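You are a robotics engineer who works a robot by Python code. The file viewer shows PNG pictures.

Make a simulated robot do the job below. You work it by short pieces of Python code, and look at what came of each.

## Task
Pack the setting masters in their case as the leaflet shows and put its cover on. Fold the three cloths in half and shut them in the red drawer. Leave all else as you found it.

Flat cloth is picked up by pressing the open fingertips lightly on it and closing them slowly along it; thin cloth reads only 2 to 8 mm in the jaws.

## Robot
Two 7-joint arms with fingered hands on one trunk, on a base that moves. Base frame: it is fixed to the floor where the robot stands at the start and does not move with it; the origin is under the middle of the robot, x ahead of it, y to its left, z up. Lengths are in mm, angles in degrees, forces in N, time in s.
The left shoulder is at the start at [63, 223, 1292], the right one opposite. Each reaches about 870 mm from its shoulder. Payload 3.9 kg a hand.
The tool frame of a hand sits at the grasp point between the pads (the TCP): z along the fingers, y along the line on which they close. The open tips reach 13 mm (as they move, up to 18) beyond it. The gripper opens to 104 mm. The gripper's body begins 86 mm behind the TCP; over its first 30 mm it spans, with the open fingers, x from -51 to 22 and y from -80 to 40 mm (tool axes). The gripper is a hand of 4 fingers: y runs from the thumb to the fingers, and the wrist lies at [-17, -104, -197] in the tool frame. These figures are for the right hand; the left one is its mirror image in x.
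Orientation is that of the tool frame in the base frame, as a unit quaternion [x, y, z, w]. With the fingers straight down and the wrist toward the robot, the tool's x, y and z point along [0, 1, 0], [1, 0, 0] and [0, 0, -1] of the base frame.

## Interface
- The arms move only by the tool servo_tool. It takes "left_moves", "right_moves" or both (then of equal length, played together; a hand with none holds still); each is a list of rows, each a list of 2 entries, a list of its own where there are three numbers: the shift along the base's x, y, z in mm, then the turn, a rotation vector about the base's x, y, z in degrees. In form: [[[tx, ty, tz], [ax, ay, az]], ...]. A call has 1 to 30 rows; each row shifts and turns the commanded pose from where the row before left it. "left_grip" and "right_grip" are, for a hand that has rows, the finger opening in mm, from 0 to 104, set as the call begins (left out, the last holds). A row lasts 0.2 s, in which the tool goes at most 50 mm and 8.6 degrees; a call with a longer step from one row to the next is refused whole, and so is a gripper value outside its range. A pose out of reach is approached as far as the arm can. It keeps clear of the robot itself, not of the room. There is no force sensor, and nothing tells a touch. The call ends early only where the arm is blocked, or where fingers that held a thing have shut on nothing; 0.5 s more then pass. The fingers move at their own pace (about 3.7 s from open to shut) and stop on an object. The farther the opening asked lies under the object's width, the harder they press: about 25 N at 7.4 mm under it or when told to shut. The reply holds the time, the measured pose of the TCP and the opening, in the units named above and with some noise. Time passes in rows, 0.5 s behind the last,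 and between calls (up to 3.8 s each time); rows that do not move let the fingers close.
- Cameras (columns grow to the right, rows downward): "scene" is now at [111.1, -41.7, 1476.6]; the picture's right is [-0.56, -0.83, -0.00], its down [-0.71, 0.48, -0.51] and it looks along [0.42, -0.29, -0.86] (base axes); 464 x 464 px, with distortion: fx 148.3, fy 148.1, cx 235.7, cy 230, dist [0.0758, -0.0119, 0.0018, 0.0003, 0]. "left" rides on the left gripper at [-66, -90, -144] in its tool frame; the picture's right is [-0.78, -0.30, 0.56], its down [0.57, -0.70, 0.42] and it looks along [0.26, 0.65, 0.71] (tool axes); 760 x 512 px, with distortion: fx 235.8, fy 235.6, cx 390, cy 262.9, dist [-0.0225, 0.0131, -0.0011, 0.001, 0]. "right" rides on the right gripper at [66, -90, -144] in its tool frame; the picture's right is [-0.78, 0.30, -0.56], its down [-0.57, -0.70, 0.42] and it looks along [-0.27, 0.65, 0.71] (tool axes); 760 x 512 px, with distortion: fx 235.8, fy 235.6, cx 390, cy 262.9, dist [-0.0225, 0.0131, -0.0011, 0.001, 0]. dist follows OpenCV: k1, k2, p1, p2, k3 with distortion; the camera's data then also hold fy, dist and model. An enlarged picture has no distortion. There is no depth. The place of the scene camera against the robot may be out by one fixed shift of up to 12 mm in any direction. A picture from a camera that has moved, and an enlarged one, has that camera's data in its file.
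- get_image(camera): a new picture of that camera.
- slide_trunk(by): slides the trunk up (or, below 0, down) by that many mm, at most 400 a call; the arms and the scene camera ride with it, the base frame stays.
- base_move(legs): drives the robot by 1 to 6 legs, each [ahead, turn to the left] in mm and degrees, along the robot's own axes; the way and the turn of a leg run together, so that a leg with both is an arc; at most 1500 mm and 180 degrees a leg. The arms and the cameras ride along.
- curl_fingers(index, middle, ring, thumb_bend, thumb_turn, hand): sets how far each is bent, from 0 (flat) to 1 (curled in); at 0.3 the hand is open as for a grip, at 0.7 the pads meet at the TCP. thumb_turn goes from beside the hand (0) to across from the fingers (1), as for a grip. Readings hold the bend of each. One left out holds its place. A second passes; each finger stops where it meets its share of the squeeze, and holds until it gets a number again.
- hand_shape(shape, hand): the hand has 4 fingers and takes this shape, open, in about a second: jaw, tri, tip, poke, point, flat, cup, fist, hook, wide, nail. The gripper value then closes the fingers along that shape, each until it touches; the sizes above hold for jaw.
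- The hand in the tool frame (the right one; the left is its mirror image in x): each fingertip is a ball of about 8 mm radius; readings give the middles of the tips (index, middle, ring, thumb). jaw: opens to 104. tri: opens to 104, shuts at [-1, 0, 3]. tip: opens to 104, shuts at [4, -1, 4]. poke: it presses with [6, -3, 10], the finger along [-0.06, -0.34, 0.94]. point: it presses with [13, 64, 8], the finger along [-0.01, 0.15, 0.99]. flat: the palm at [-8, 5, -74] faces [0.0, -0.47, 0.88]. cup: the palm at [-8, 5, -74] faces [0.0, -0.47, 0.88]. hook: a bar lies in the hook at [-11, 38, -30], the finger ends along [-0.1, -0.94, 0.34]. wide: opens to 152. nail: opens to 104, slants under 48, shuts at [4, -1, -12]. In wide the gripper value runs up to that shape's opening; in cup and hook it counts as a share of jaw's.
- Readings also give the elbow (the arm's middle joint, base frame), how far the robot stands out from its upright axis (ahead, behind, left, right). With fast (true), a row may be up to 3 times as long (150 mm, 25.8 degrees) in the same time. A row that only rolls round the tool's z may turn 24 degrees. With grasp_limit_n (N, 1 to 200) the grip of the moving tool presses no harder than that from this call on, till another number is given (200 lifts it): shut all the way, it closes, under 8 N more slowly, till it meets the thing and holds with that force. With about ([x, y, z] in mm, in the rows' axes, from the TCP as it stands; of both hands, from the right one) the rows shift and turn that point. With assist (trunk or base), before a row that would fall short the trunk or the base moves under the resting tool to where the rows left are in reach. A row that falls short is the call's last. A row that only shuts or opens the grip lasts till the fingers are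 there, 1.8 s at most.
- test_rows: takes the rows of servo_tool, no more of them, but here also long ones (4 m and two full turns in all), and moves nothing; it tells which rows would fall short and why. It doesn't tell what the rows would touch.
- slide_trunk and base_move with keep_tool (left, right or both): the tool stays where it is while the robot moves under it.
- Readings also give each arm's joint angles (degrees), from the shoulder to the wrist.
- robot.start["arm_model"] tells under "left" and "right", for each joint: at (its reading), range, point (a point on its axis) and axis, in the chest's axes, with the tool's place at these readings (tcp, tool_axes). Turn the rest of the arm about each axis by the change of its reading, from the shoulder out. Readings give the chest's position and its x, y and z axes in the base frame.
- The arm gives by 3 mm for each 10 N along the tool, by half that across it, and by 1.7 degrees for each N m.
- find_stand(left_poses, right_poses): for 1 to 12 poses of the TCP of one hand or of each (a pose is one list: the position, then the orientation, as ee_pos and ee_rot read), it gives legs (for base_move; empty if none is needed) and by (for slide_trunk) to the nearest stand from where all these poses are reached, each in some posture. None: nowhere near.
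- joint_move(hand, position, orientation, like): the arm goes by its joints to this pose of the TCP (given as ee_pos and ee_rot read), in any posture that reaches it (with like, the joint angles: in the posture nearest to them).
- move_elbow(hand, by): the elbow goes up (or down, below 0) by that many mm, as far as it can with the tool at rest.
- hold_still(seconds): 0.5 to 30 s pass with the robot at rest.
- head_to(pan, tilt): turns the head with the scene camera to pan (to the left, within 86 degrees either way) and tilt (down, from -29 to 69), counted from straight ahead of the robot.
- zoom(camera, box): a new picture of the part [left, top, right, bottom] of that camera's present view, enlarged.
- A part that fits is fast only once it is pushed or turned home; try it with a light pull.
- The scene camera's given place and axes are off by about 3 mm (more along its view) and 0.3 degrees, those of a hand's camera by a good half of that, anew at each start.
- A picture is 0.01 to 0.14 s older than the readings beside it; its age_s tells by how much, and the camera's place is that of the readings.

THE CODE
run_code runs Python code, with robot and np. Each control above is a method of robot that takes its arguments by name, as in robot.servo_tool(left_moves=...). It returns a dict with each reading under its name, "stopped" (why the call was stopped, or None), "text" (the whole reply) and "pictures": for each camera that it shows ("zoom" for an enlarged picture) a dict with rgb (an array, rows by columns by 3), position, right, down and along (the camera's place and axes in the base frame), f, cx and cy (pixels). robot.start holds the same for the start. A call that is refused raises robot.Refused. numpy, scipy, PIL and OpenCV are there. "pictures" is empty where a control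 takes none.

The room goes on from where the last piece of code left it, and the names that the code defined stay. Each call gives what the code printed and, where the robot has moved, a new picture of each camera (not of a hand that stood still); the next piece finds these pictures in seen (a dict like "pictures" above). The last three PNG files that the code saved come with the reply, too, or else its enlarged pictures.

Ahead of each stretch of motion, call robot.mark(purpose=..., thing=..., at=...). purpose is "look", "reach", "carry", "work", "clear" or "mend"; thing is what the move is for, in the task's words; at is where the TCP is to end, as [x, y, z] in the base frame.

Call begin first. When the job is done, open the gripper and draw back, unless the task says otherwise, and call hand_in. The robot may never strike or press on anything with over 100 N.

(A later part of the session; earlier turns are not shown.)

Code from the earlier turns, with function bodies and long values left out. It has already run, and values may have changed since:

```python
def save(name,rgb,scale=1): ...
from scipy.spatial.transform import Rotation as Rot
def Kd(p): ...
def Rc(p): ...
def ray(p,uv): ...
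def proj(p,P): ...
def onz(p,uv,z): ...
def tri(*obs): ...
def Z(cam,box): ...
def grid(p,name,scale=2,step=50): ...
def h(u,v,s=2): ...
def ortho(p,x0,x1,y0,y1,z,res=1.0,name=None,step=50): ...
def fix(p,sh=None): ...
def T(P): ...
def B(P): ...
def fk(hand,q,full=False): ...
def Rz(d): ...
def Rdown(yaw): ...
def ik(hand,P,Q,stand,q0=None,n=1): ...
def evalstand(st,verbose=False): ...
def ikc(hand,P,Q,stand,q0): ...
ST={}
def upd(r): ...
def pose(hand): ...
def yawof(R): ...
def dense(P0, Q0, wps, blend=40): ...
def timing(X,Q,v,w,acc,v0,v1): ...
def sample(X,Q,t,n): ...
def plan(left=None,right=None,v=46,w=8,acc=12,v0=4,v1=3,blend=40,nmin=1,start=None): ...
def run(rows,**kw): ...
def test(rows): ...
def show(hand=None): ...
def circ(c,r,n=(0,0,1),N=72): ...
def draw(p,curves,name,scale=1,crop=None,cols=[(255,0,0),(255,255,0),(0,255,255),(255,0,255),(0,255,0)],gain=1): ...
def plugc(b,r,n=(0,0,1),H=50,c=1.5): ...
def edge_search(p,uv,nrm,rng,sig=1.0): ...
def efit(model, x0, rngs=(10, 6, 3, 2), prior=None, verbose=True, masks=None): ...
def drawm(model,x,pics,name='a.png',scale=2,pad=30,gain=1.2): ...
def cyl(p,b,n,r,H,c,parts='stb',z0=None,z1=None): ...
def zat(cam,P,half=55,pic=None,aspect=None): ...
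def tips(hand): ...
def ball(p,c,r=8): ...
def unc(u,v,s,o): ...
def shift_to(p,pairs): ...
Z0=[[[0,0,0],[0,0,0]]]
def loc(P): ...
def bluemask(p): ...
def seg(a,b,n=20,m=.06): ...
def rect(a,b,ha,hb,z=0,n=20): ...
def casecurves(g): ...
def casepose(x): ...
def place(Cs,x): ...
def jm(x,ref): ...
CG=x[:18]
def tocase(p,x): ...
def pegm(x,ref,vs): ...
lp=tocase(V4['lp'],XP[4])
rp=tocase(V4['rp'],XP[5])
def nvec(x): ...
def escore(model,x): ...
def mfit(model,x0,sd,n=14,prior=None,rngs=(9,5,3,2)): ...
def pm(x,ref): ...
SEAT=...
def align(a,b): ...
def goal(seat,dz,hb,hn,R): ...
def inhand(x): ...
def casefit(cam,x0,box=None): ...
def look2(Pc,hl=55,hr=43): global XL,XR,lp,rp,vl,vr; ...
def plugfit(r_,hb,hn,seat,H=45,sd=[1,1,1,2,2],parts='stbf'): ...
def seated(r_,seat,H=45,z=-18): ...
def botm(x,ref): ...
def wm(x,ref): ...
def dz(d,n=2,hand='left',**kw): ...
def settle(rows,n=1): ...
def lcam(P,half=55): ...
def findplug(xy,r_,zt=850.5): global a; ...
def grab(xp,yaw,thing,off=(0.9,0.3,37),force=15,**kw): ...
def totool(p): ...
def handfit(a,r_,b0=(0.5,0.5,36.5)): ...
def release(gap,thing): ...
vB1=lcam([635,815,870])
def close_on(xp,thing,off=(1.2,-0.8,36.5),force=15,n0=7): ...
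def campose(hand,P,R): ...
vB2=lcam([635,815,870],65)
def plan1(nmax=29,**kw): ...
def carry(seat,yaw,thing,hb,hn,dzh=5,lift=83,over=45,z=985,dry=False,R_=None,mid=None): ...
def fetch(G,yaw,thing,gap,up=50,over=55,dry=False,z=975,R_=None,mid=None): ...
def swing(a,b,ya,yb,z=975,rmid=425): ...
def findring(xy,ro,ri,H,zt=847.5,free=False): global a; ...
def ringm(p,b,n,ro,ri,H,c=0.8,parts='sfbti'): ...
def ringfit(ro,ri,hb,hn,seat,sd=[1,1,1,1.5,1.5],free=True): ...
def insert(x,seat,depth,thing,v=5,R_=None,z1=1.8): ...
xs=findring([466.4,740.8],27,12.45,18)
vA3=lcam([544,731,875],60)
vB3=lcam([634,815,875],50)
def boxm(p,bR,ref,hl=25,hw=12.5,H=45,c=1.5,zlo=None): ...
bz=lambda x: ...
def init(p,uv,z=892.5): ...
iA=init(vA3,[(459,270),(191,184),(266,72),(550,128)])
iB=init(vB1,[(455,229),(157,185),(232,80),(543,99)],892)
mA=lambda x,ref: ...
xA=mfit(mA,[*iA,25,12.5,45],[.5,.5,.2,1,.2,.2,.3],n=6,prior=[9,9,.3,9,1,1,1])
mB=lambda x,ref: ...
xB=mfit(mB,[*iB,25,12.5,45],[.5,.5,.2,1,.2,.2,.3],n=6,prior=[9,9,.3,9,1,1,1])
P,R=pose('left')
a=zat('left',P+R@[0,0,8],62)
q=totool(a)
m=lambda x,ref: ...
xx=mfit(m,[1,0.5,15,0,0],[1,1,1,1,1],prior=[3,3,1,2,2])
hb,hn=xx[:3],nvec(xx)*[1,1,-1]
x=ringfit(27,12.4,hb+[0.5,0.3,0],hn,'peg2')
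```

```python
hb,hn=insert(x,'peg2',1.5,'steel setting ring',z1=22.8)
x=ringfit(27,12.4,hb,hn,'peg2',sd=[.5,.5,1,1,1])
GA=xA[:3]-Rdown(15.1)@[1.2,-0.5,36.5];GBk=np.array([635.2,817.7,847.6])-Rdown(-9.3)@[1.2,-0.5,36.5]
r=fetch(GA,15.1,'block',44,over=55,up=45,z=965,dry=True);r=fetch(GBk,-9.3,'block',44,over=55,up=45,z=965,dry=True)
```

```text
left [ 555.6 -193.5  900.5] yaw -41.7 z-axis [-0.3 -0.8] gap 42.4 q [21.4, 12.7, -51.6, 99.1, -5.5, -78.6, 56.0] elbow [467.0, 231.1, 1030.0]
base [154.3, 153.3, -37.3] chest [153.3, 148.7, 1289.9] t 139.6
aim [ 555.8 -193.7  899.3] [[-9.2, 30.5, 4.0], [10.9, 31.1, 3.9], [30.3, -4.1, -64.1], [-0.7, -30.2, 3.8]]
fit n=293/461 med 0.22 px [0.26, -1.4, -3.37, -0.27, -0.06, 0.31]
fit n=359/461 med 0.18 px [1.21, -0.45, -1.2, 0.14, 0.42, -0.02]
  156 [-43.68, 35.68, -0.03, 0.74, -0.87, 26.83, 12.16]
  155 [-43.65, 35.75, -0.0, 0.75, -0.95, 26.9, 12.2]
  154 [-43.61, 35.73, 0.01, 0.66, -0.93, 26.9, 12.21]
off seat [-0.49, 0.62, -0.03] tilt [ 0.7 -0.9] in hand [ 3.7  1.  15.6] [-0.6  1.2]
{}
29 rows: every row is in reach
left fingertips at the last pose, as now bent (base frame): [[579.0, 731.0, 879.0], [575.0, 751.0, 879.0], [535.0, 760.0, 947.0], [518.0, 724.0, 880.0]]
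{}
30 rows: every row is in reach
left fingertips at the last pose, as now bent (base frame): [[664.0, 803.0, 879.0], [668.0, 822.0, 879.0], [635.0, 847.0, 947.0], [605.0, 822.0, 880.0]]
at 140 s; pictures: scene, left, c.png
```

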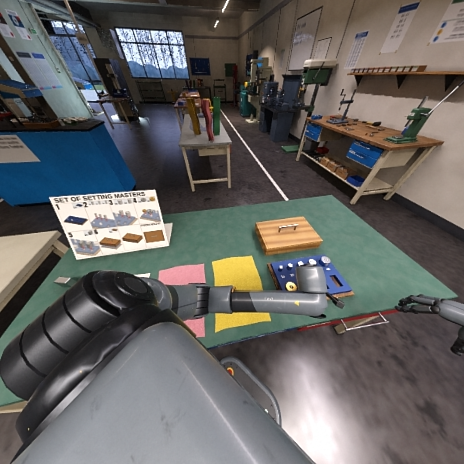

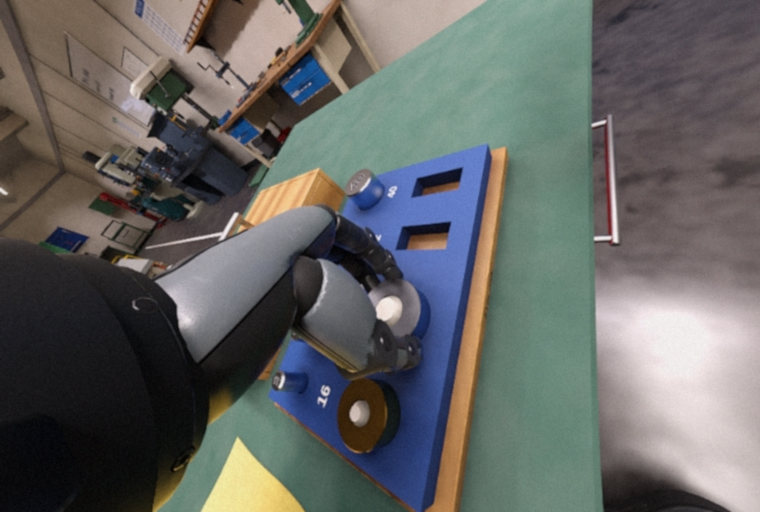

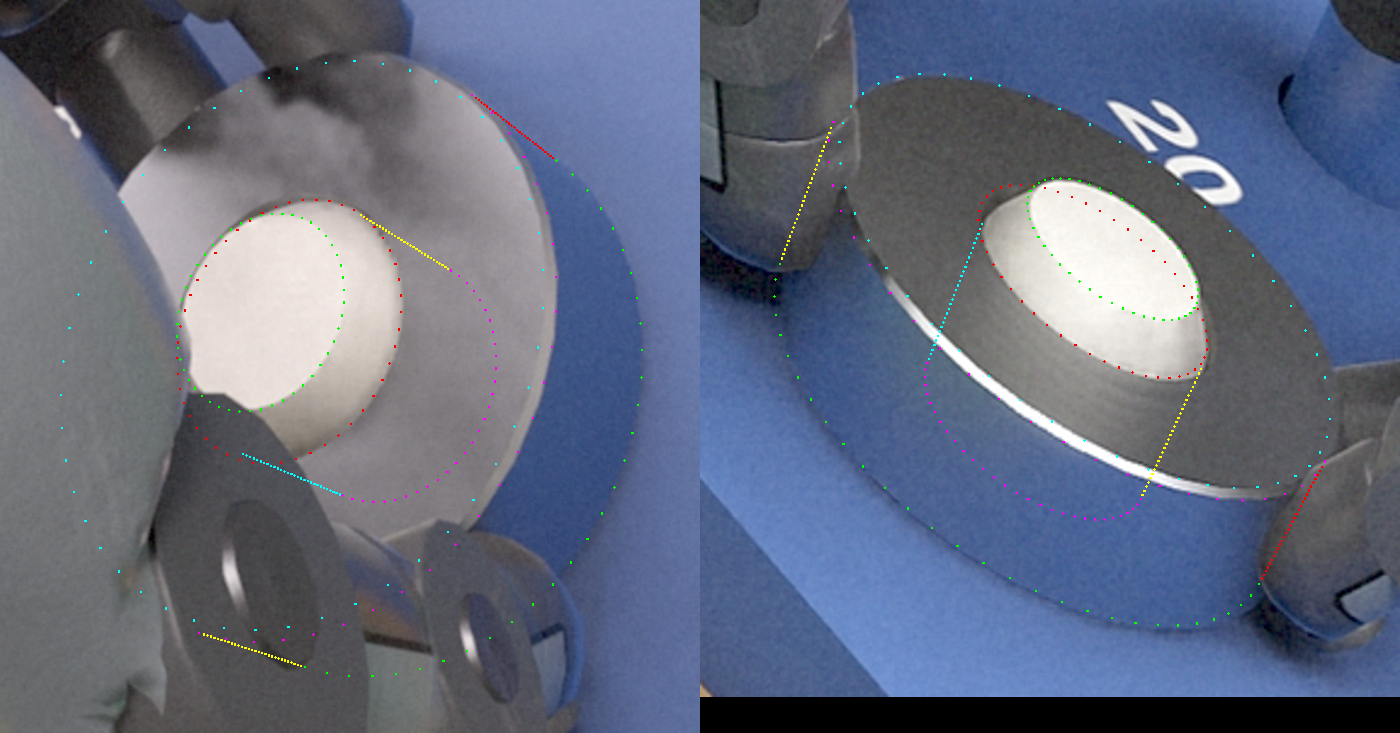

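```python
release(62,'steel setting ring')
P,R=pose('left')
fetch(GA,15.1,'first block',56,over=58,up=45,z=965)
def findblock(x0):
    global a
    a=lcam([*x0[:2],875],62);m=lambda x,ref:boxm(a,bz(x),bz(ref))
    x=mfit(m,x0,[2,2,.7,1],prior=[9,9,1,2],rngs=(14,8,5,3,2));drawm(m,x,[a],'c.png',2,40,1.6);P,R=pose('left');print(R.T@(x[:3]-P),x[3]-90-yawof(R));return x
xk=findblock(xA[:4])
```

```text
left [546.6 732.4 884.8] yaw 14.8 z-axis [ 0.3 -0.2] gap 55.6 q [-49.3, 12.2, 65.1, 99.6, 62.7, -56.3, -22.0] elbow [199.1, 468.0, 1107.0]
base [154.3, 153.3, -37.3] chest [153.4, 148.7, 1289.3] t 147.2
[547.8 731.8 884.2] {}
  76 [544.35, 734.17, 849.5, 104.98]
  75 [544.47, 734.27, 849.29, 104.97]
  75 [544.18, 734.04, 849.8, 105.09]
[ 2.5 -1.9 35.3] 0.18388981431984064
at 147 s; pictures: scene, left, c.png
```

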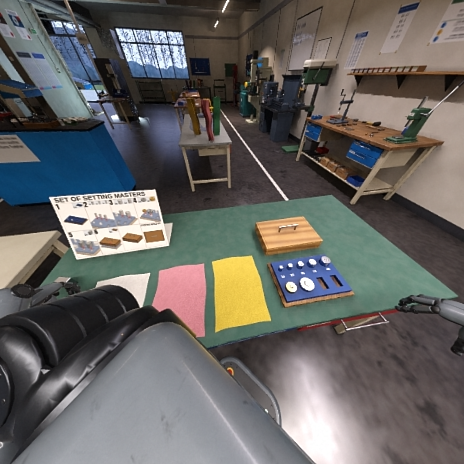

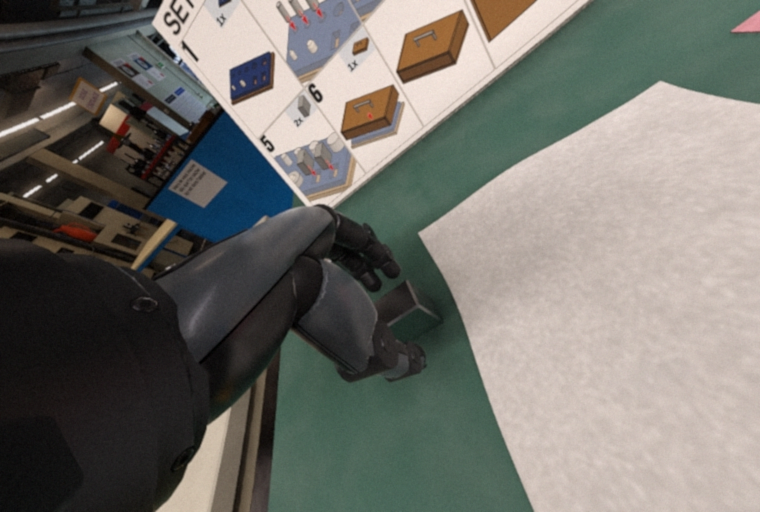

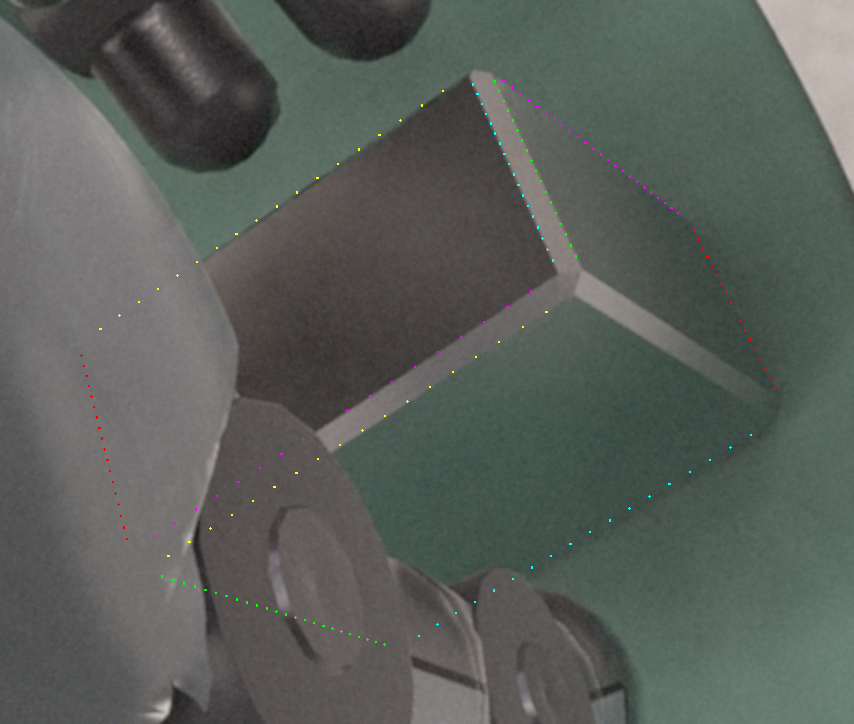

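```python
close_on(xk[:3],'first block',off=(0.8,-1.2,35.3),force=22,n0=8)
FL=np.diag([1,-1,-1.])   # block frame in the tool frame when square
def bt(x): return (x[:3],Rot.from_rotvec(np.radians(x[3:6])).as_matrix()@FL)
def blockhand():
    P,R=pose('left');a=zat('left',P+R@[0,0,15],62);q=totool(a);m=lambda x,ref:boxm(q,bt(x),bt(ref))
    x=mfit(m,[0,0,36.3,0,0,0],[1,1,.5,1,1,1],prior=[3,3,1,2,2,3]);drawm(m,x,[q],'a.png',2,30,1.8);return bt(x)
hb,hR=blockhand()
def bgoal(hR,XL_):
    t,Rm=casepose(XL_);return Rm@hR.T if yawof(Rm@hR.T)<0 else Rm@Rz(180)@hR.T
XL=np.array([0.4,-1.3,-3.6,-0.1,-0.05,0.35])
RG=bgoal(hR,XL);print(yawof(RG))
r=carry('s1',-81.7,'first block',hb,hR[:,2],dzh=6,over=42,z=975,lift=75,R_=RG,dry=True)
```

```text
left [546.9 733.4 884.7] yaw 14.8 z-axis [ 0.4 -0.3] gap 15.9 q [-49.3, 12.3, 65.2, 99.4, 63.0, -56.2, -22.3] elbow [199.1, 468.0, 1107.0]
base [154.3, 153.2, -37.3] chest [153.9, 148.8, 1289.3] t 149.4
[-1.1  1.4  0. ] [[-8.1, 15.6, 4.5], [10.7, 15.5, 4.0], [29.5, -6.4, -60.0], [0.3, -19.7, 2.9]]
  62 [0.1, -1.83, 35.87, -1.22, -0.07, -0.29]
  62 [0.03, -1.96, 35.71, -1.19, -0.09, -0.3]
  62 [0.09, -1.75, 36.05, -1.18, -0.15, -0.23]
-81.63687380907977
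{}
29 rows: every row is in reach
left fingertips at the last pose, as now bent (base frame): [[565.0, -284.0, 921.0], [584.0, -282.0, 922.0], [599.0, -258.0, 987.0], [568.0, -248.0, 924.0]]
at 149 s; pictures: scene, left, a.png
```

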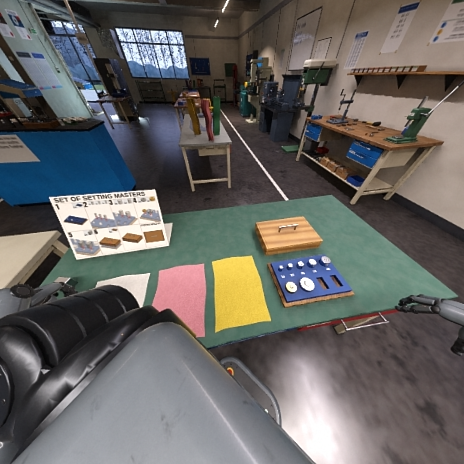

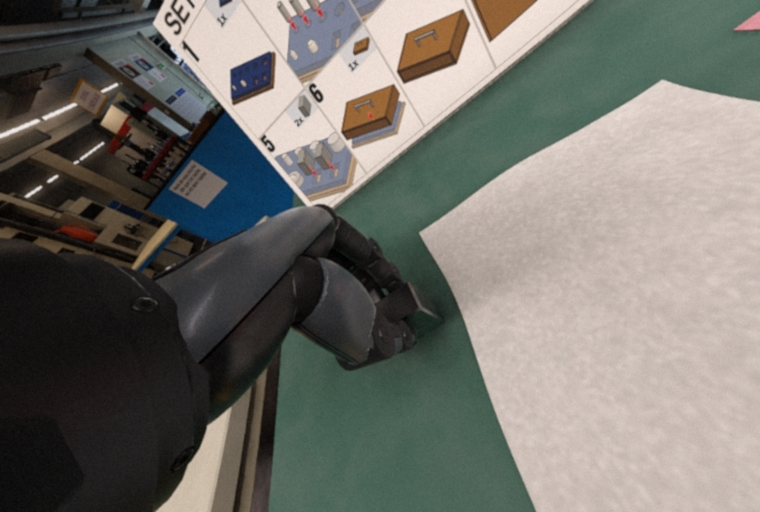

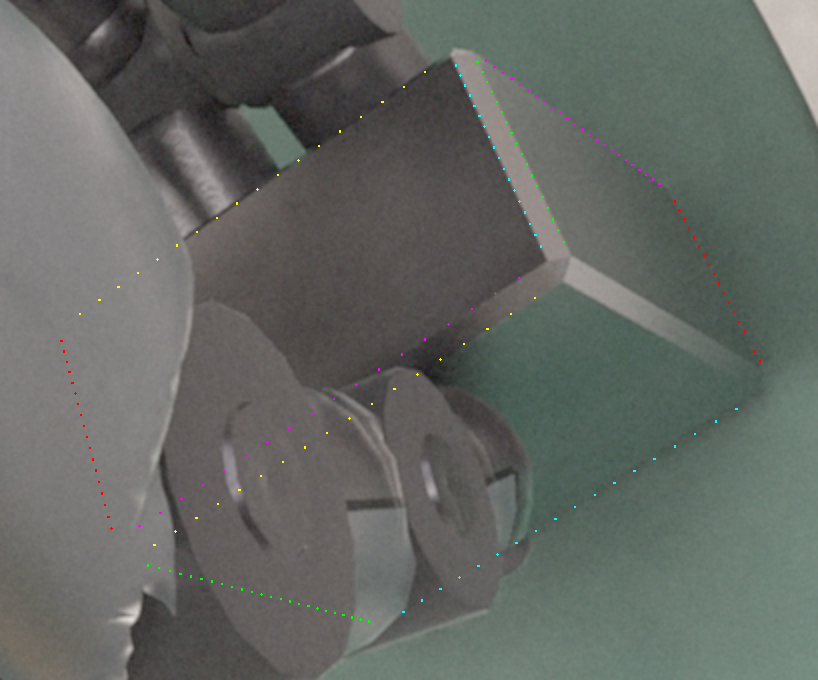

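```python
hb=hb+[1.3,1.0,1.0]
carry('s1',-81.7,'first block',hb,hR[:,2],dzh=5.5,over=42,z=975,lift=75,R_=RG)
def bc(x): return (x[:3],Rot.from_rotvec(np.radians(x[3:6])).as_matrix())
def blockfit(hb,hR,seat,zlo=None,sd=[1,1,1,1.2,1.2,1.2]):
    P,R=pose('left');t,Rm=casepose(XL);look2((P+R@hb-t)@Rm+[0,0,24],66,45)
    t,Rm=casepose(XL);b=(P+R@hb-t)@Rm;rv=np.degrees(Rot.from_matrix(Rm.T@R@hR).as_rotvec())
    m=lambda x,ref:boxm(lp,bc(x),bc(ref),zlo=zlo)+boxm(rp,bc(x),bc(ref),zlo=zlo)
    x=mfit(m,[*b,*rv],sd,prior=[5,5,5,6,6,6])
    sl=np.vstack(rect(*SEAT[seat][:2],CG[16],CG[17],0,30));drawm(lambda x,ref:m(x,ref)+[(lp,sl),(rp,sl)],x,[lp,rp],'c.png',3,30,1.7)
    hb2=R.T@(t+Rm@x[:3]-P);hR2=R.T@Rm@bc(x)[1]
    print('off seat',np.round(x[:3]-SEAT[seat],2).tolist(),'rot',x[3:],'in hand',hb2);return x,hb2,hR2
x,hb,hR=blockfit(hb,hR,'s1')
```

```text
left [ 568.8 -268.4  926. ] yaw -81.6 z-axis [0.1 1.2] gap 14.9 q [36.7, 11.7, -46.0, 87.3, 27.2, -66.4, 12.8] elbow [512.8, 175.8, 1073.0]
base [154.3, 153.3, -37.3] chest [154.1, 147.7, 1290.5] t 155.5
[ 569.5 -268.2  927.3] [[-8.1, 15.6, 4.5], [11.0, 16.2, 4.4], [29.5, -3.7, -63.9], [0.3, -19.7, 2.9]] {}
fit n=167/461 med 0.24 px [-0.06, -0.21, -4.18, 0.06, -0.11, 0.64]
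fit n=322/461 med 0.16 px [1.46, -0.82, -1.73, 0.19, 0.45, 0.0]
  197 [-42.05, -40.75, 3.61, -0.15, -0.07, -0.45]
  197 [-42.05, -40.75, 3.61, -0.15, -0.07, -0.45]
  196 [-42.05, -40.75, 3.61, -0.15, -0.07, -0.45]
off seat [1.18, -0.58, 3.61] rot [-0.1 -0.1 -0.5] in hand [ 3.  -1.2 38.2]
at 156 s; pictures: scene, left, c.png
```

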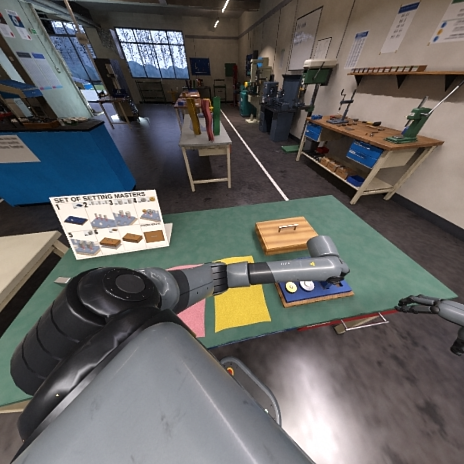

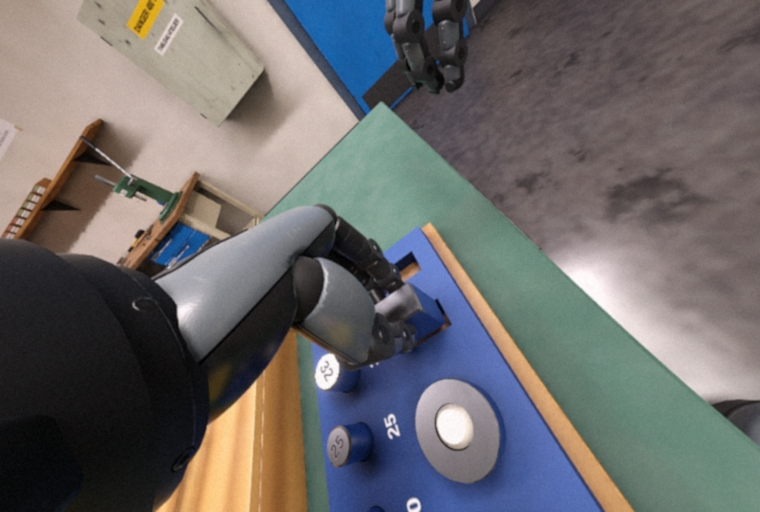

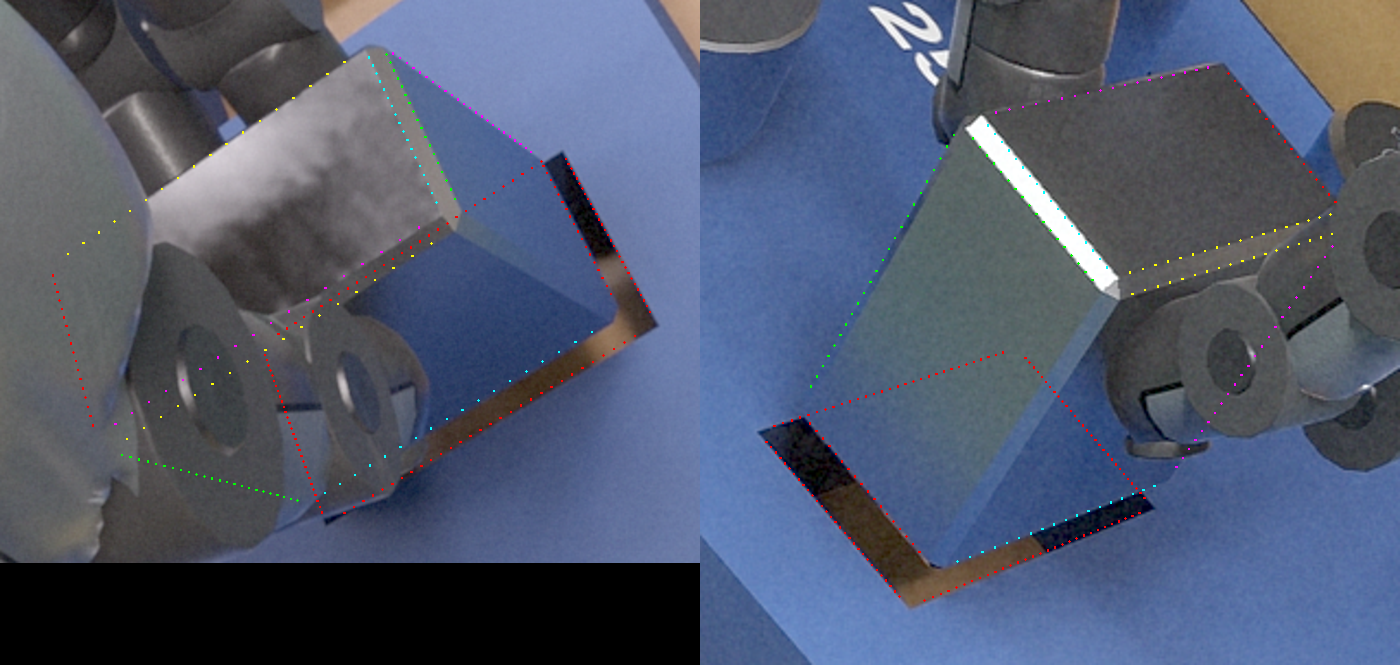

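```python
def binsert(hb,hR,seat,thing,depth=20):
    P,R=pose('left');R1=bgoal(hR,XL);G1,R1=goal(seat,1.8,hb,hR[:,2],R1);G2,_=goal(seat,-depth,hb,hR[:,2],R1)
    robot.mark(purpose='carry',thing=thing,at=G2.tolist())
    r1=plan(left=[(G1,R1)],v=5,acc=2,v0=1.5,v1=1,nmin=2);r2=plan(left=[(G2,R1)],v=5,acc=2,v0=1.5,v1=2,start={'left':(G1,R1)})
    run({'left_moves':r1['left_moves']+r2['left_moves']+Z0});show('left');print('aim',G2,ST['left_fingertips'])
binsert(hb,hR,'s1','first block');x,hb,hR=blockfit(hb,hR,'s1',zlo=21,sd=[.5,.5,1,1,1,1])
```

```text
left [ 568.4 -267.9  904.1] yaw -81.0 z-axis [0.1 1.5] gap 15.7 q [36.8, 12.2, -48.5, 84.6, 27.2, -63.2, 14.3] elbow [513.7, 176.9, 1073.1]
base [154.3, 153.2, -37.3] chest [153.4, 148.7, 1290.3] t 157.4
aim [ 567.7 -268.1  902.4] [[-8.1, 15.6, 4.5], [11.0, 16.2, 4.4], [29.5, -3.7, -63.9], [0.4, -20.3, 1.8]]
fit n=139/461 med 0.23 px [-0.06, 0.11, -4.18, 0.0, -0.17, 0.55]
fit n=315/461 med 0.19 px [1.26, -0.39, -1.22, 0.12, 0.43, -0.03]
  167 [-42.62, -39.61, -17.71, 1.12, -0.26, 0.2]
  167 [-42.63, -39.58, -17.71, 1.16, -0.24, 0.23]
  167 [-42.62, -39.6, -17.71, 1.14, -0.26, 0.22]
off seat [0.62, 0.56, -17.71] rot [ 1.1 -0.3  0.2] in hand [ 2.8 -1.9 37.7]
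at 157 s; pictures: scene, left, c.png
```

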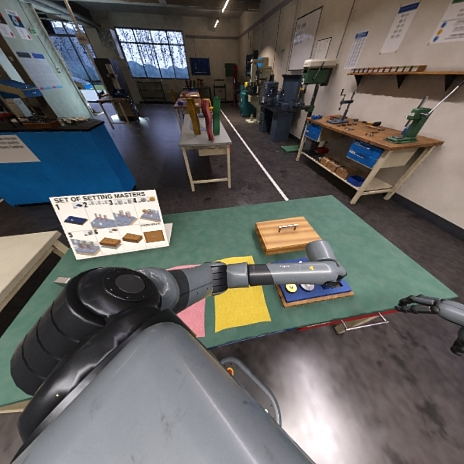

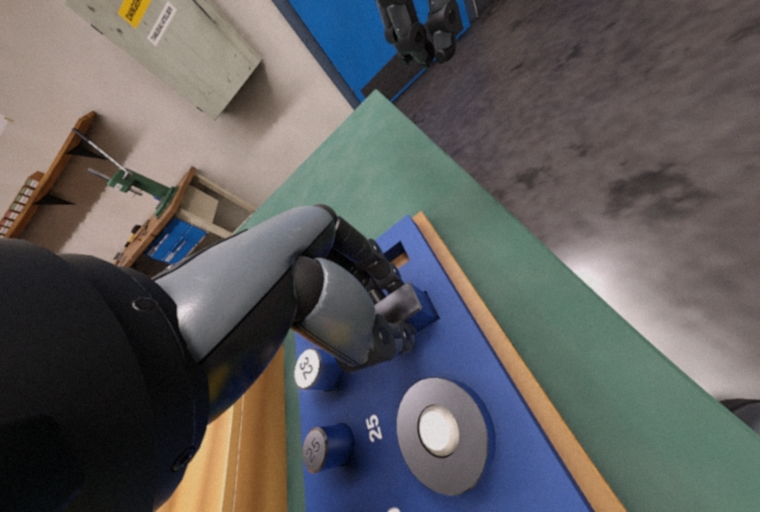

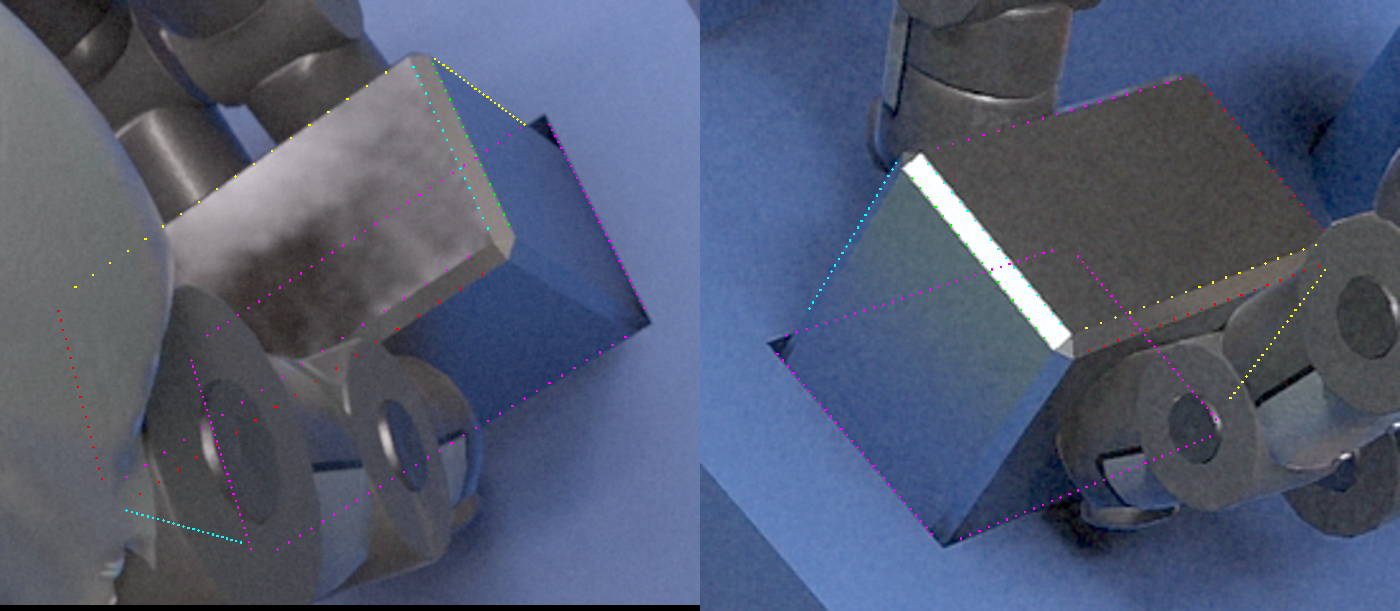

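```python
xB=np.array([633.2,819,848.3,80.7]);GBk=xB[:3]-Rdown(-9.3)@[1.0,-1.0,36.3]
r=fetch(GBk,-9.3,'second block',46,over=55,up=48,z=968,dry=True)
assert 'every row' in r['text']
release(35,'first block')
fetch(GBk,-9.3,'second block',48,over=55,up=48,z=968)
xk=findblock(xB)
```

```text
{}
30 rows: every row is in reach
left fingertips at the last pose, as now bent (base frame): [[647.0, 808.0, 878.0], [650.0, 827.0, 879.0], [634.0, 849.0, 947.0], [614.0, 822.0, 881.0]]
left [633.8 817.4 884.7] yaw -9.5 z-axis [0.3 0.1] gap 46.4 q [-37.9, 50.6, 64.1, 42.9, 89.6, -66.0, -67.8] elbow [370.1, 549.9, 1170.1]
base [154.3, 153.2, -37.3] chest [153.5, 148.7, 1290.2] t 165.3
[634.  817.9 884.6] {}
  83 [632.24, 820.94, 849.76, 80.85]
  83 [632.25, 820.95, 849.74, 80.83]
  83 [632.21, 820.93, 849.82, 80.83]
[ 3.1 -2.3 34.9] 0.34258715619695224
at 165 s; pictures: scene, left, c.png
```

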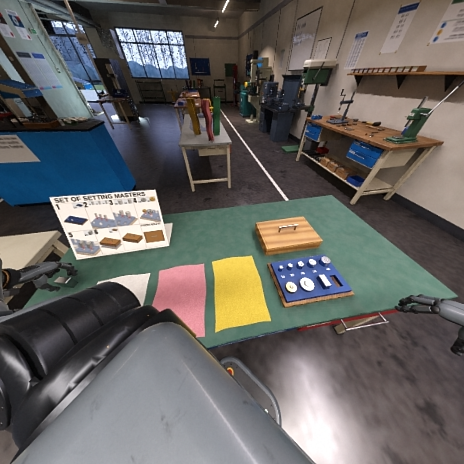

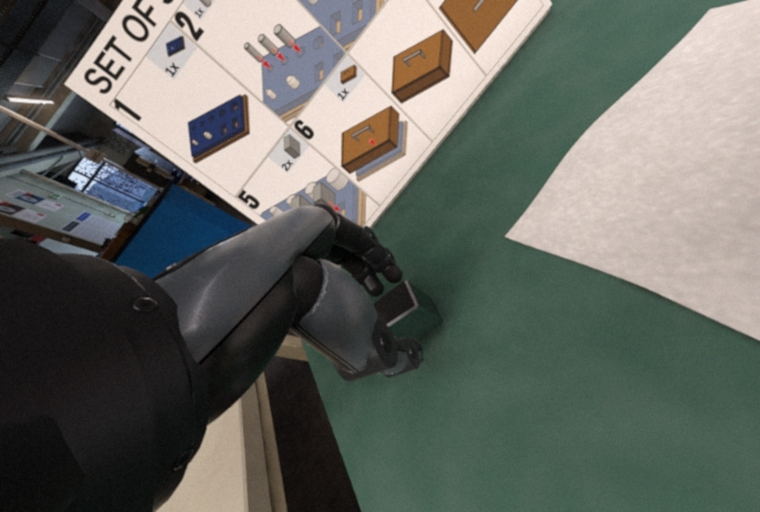

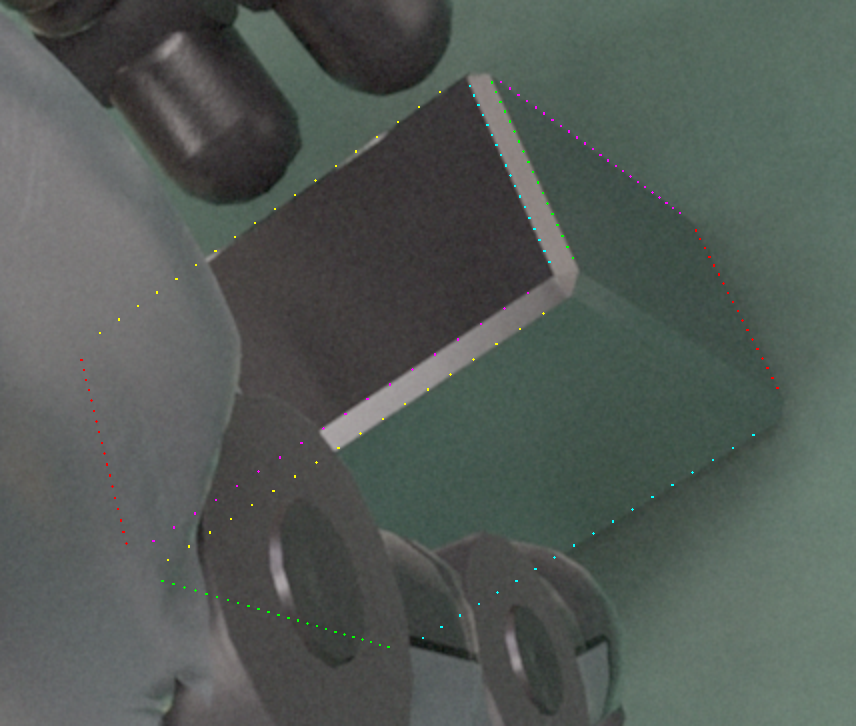

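```python
close_on(xk[:3],'second block',off=(0.8,-2,35.1),force=22,n0=8)
hb,hR=blockhand();hb=hb+[2.5,0.6,1.8]
assert 12<ST['left_finger_gap']<24
XL=np.array([0.2,-0.3,-4.2,0,-0.1,0.45]);RG=bgoal(hR,XL)
r=carry('s2',-81.7,'second block',hb,hR[:,2],dzh=6,over=42,z=975,lift=60,R_=RG,dry=True)
assert 'every row' in r['text']
carry('s2',-81.7,'second block',hb,hR[:,2],dzh=6,over=42,z=975,lift=60,R_=RG)
x,hb,hR=blockfit(hb,hR,'s2')
```

```text
left [634.1 819.9 884.9] yaw -9.7 z-axis [0.3 0.1] gap 18.1 q [-37.3, 51.7, 64.2, 40.8, 89.7, -66.3, -68.9] elbow [375.0, 551.0, 1171.9]
base [154.3, 153.2, -37.3] chest [153.8, 148.5, 1290.2] t 167.3
[0.1 2.3 0.2] [[-7.2, 17.1, 3.8], [11.2, 16.9, 4.6], [29.8, -7.2, -59.6], [-0.7, -19.1, 3.7]]
  69 [-1.04, -3.0, 33.89, 0.81, -0.38, -0.77]
  69 [-1.03, -2.97, 33.96, 0.83, -0.39, -0.76]
  69 [-1.06, -3.04, 33.84, 0.83, -0.38, -0.78]
{}
30 rows: every row is in reach
left fingertips at the last pose, as now bent (base frame): [[573.0, -348.0, 922.0], [592.0, -345.0, 922.0], [607.0, -318.0, 986.0], [576.0, -311.0, 922.0]]
left [ 579.1 -330.4  925.8] yaw -81.6 z-axis [ 0.3 -0.9] gap 17.0 q [51.5, 11.1, -56.6, 71.7, 36.9, -54.4, 19.0] elbow [538.9, 128.1, 1123.9]
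base [154.3, 153.2, -37.3] chest [153.5, 147.8, 1290.3] t 173.6
[ 578.5 -329.2  926. ] [[-7.2, 17.1, 3.8], [10.6, 16.1, 3.7], [30.0, -5.0, -64.3], [-0.5, -19.0, 2.1]] {}
fit n=120/461 med 0.24 px [-0.07, 0.14, -4.19, 0.12, -0.19, 0.6]
fit n=297/461 med 0.25 px [-1.69, -3.01, 0.76, -0.09, 0.69, -0.24]
  180 [-44.07, -104.91, 2.52, -0.32, 1.45, 2.91]
  180 [-44.07, -104.91, 2.51, -0.32, 1.45, 2.9]
  179 [-44.07, -104.9, 2.52, -0.3, 1.45, 2.92]
off seat [-0.83, -2.55, 2.52] rot [-0.3  1.4  2.9] in hand [ 0.6 -1.6 39.3]
at 174 s; pictures: scene, left, a.png, c.png
```

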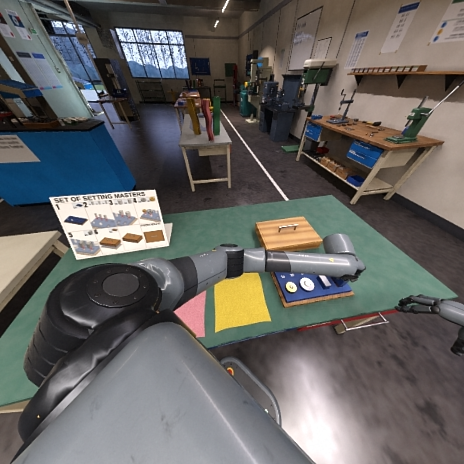

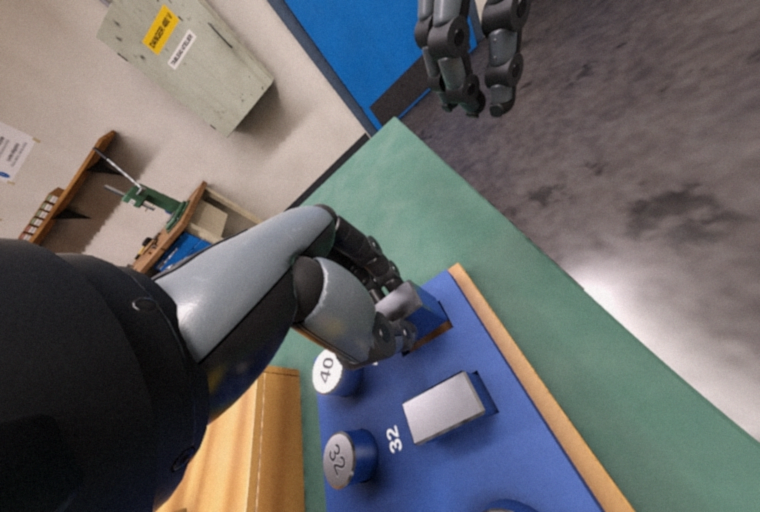

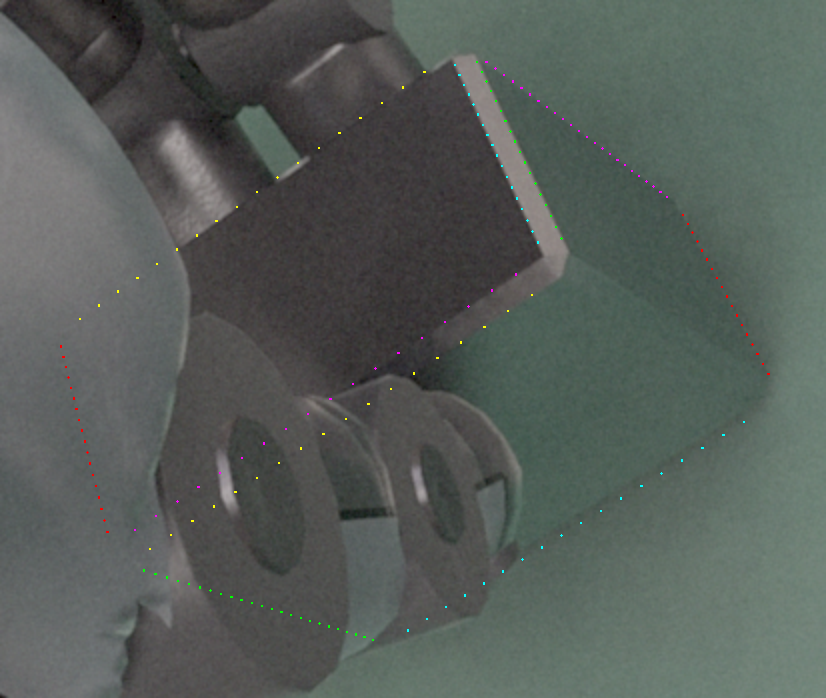

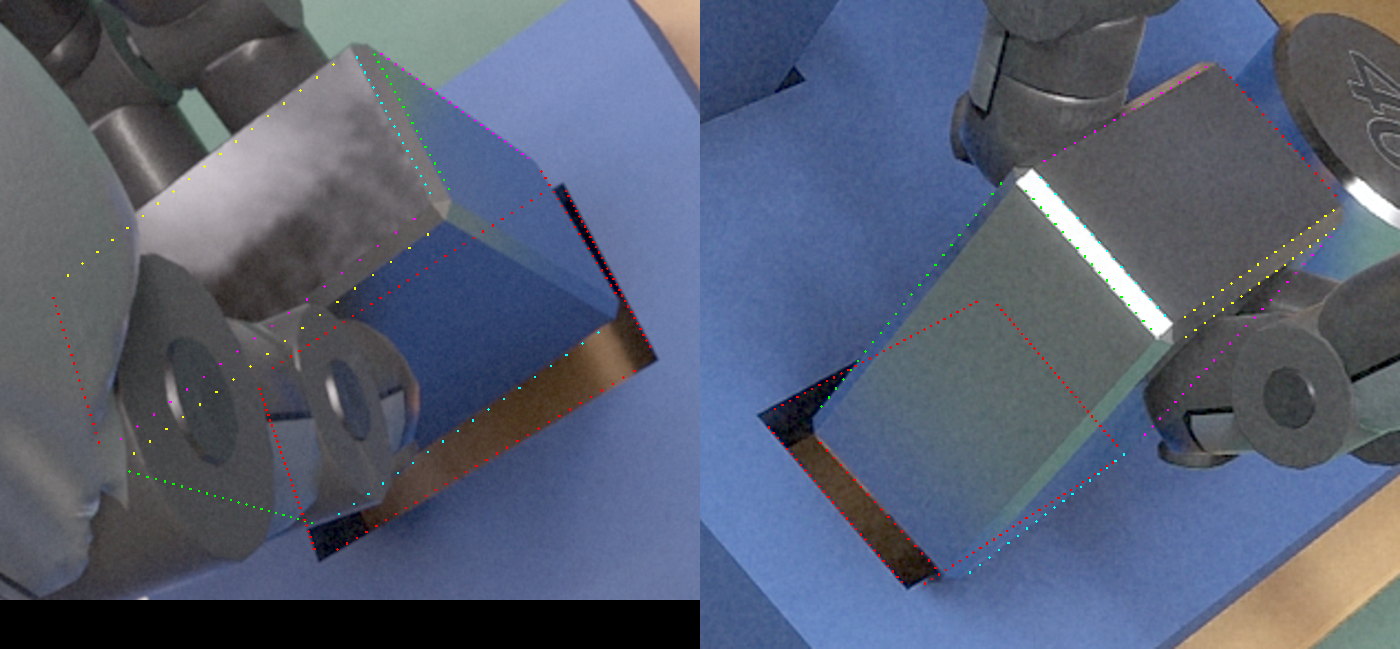

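```python
XRref=np.array([1.35,-0.65,-1.45,0.16,0.45,0.0]);XR=XRref.copy()
def casefit(cam,x0,box=None):
    p=robot.get_image(camera=cam)['pictures'][cam]
    if cam=='right' and XRref is not None: x0=XRref
    uv=proj(p,np.vstack(place(casecurves(CG),x0)));lo=np.maximum(uv.min(0)-10,0);hi=np.minimum(uv.max(0)+10,[760,512])
    v=bluemask(Z(cam,box or [*lo,*hi]))
    x=efit(lambda x,ref:[(v,c) for c in place(casecurves(CG),x)],x0,rngs=(4,3,2),prior=[1,1,1,.15,.15,.15]);return x,v
x,hb,hR=blockfit(hb,hR,'s2')
drawm(lambda x,ref:[(vr,c) for c in place(casecurves(CG),x)],XR,[vr],'a.png',2);drawm(lambda x,ref:[(vl,c) for c in place(casecurves(CG),x)][:2]+[(vl,c) for c in place(casecurves(CG),x)][2:],XL,[vl],'b.png',2)
```

```text
fit n=119/461 med 0.23 px [0.14, 0.14, -4.28, 0.1, -0.15, 0.48]
fit n=300/461 med 0.22 px [1.13, -0.97, -1.41, 0.19, 0.41, 0.01]
  194 [-44.07, -105.29, 3.09, -0.09, 1.58, 2.41]
  194 [-44.08, -105.28, 3.09, -0.09, 1.59, 2.42]
  193 [-44.08, -105.32, 3.06, -0.15, 1.61, 2.43]
off seat [-0.84, -2.93, 3.09] rot [-0.1  1.6  2.4] in hand [ 0.5 -1.3 38.7]
at 174 s; pictures: c.png, a.png, b.png
```

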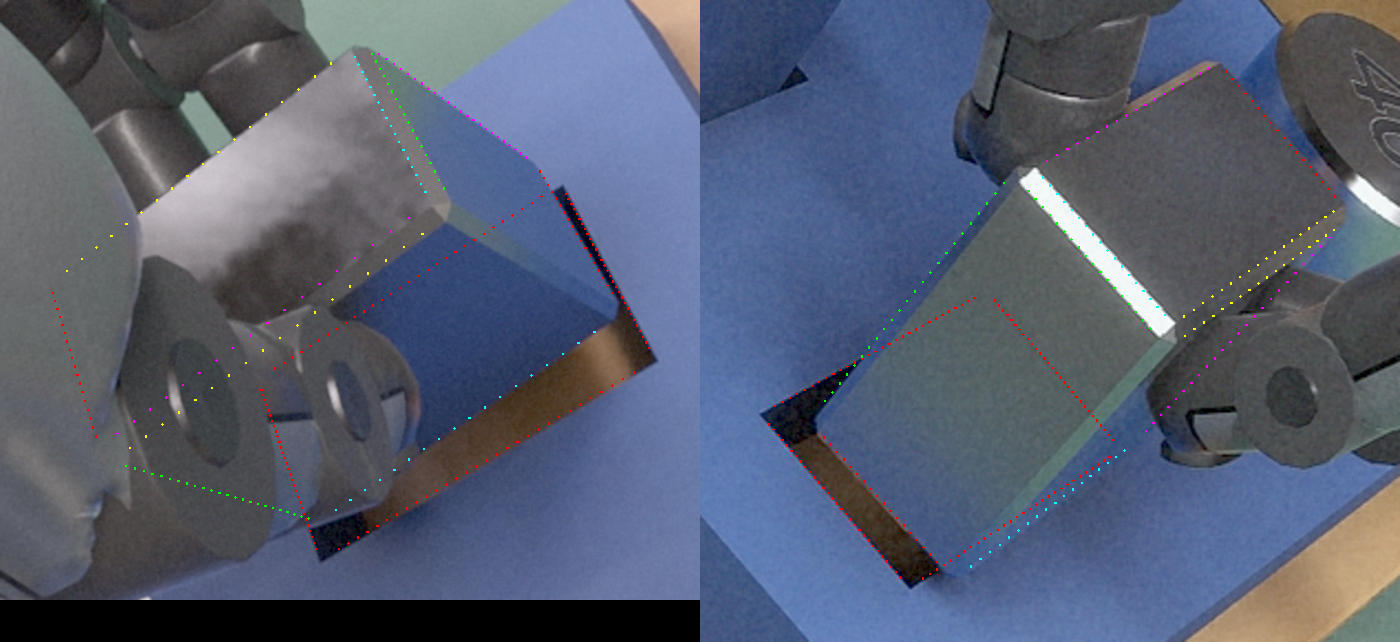

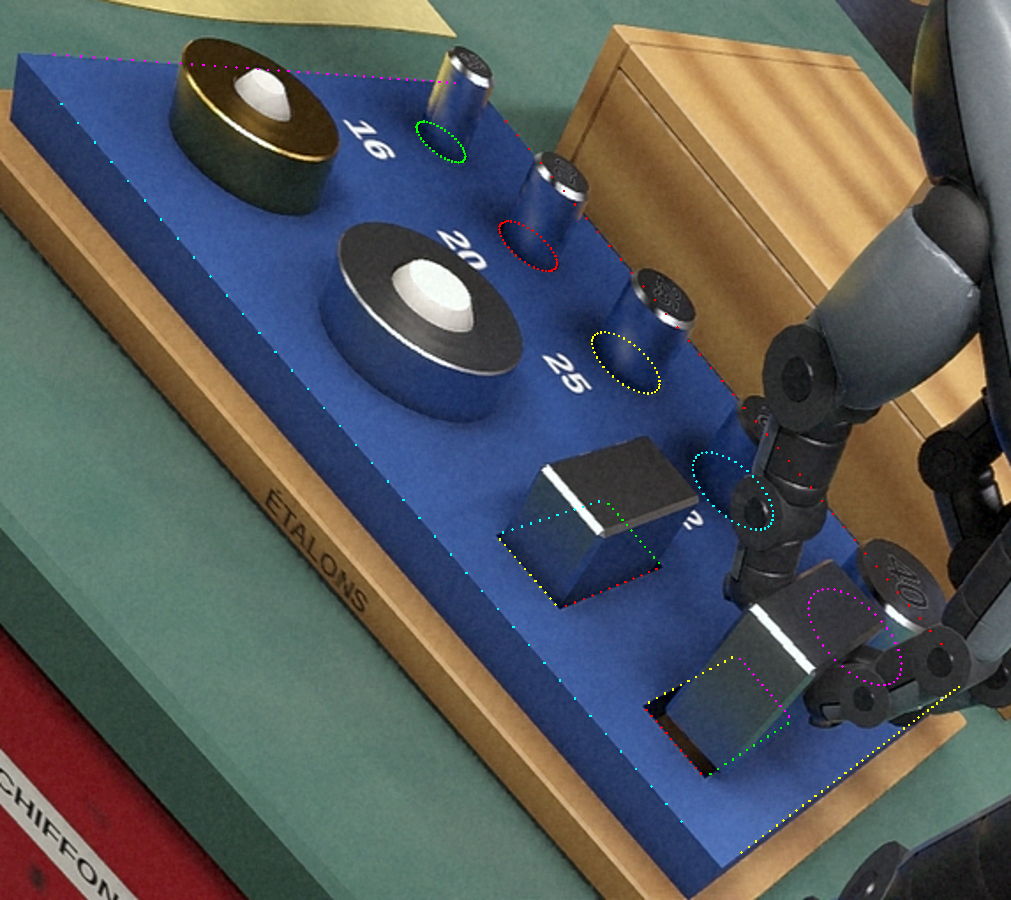

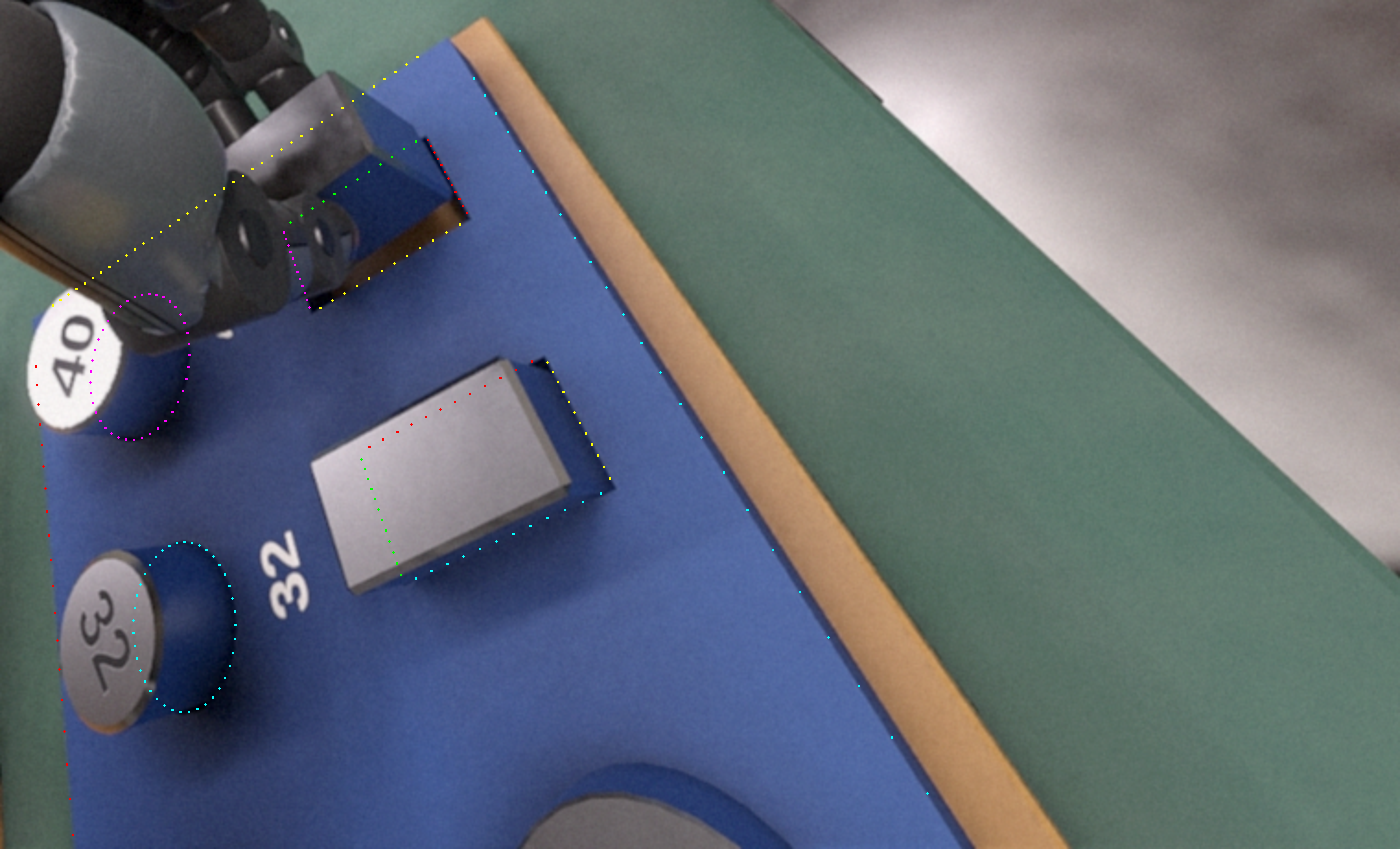

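```python
binsert(hb,hR,'s2','second block');x,hb,hR=blockfit(hb,hR,'s2',zlo=21,sd=[.5,.5,1,1,1,1])
```

```text
left [ 578.2 -327.3  904.5] yaw -84.0 z-axis [ 2.2 -0.6] gap 16.5 q [50.6, 10.6, -58.3, 69.6, 36.3, -51.8, 16.4] elbow [535.2, 128.0, 1120.0]
base [154.3, 153.2, -37.3] chest [153.4, 148.4, 1290.3] t 175.5
aim [ 578.5 -327.5  902.7] [[-7.2, 17.1, 3.8], [10.9, 17.2, 3.9], [30.0, -5.0, -64.3], [0.1, -18.6, 2.5]]
fit n=111/461 med 0.24 px [0.38, 0.7, -4.32, 0.06, -0.14, 0.38]
fit n=277/461 med 0.23 px [1.35, -0.65, -1.27, 0.19, 0.4, -0.01]
  184 [-43.08, -102.52, -17.8, -0.1, -0.29, -0.73]
  184 [-43.08, -102.53, -17.81, -0.11, -0.28, -0.71]
  184 [-43.09, -102.54, -17.81, -0.12, -0.27, -0.72]
off seat [0.16, -0.16, -17.8] rot [-0.1 -0.3 -0.7] in hand [ 0.8 -1.5 38.3]
at 176 s; pictures: scene, left, c.png
```

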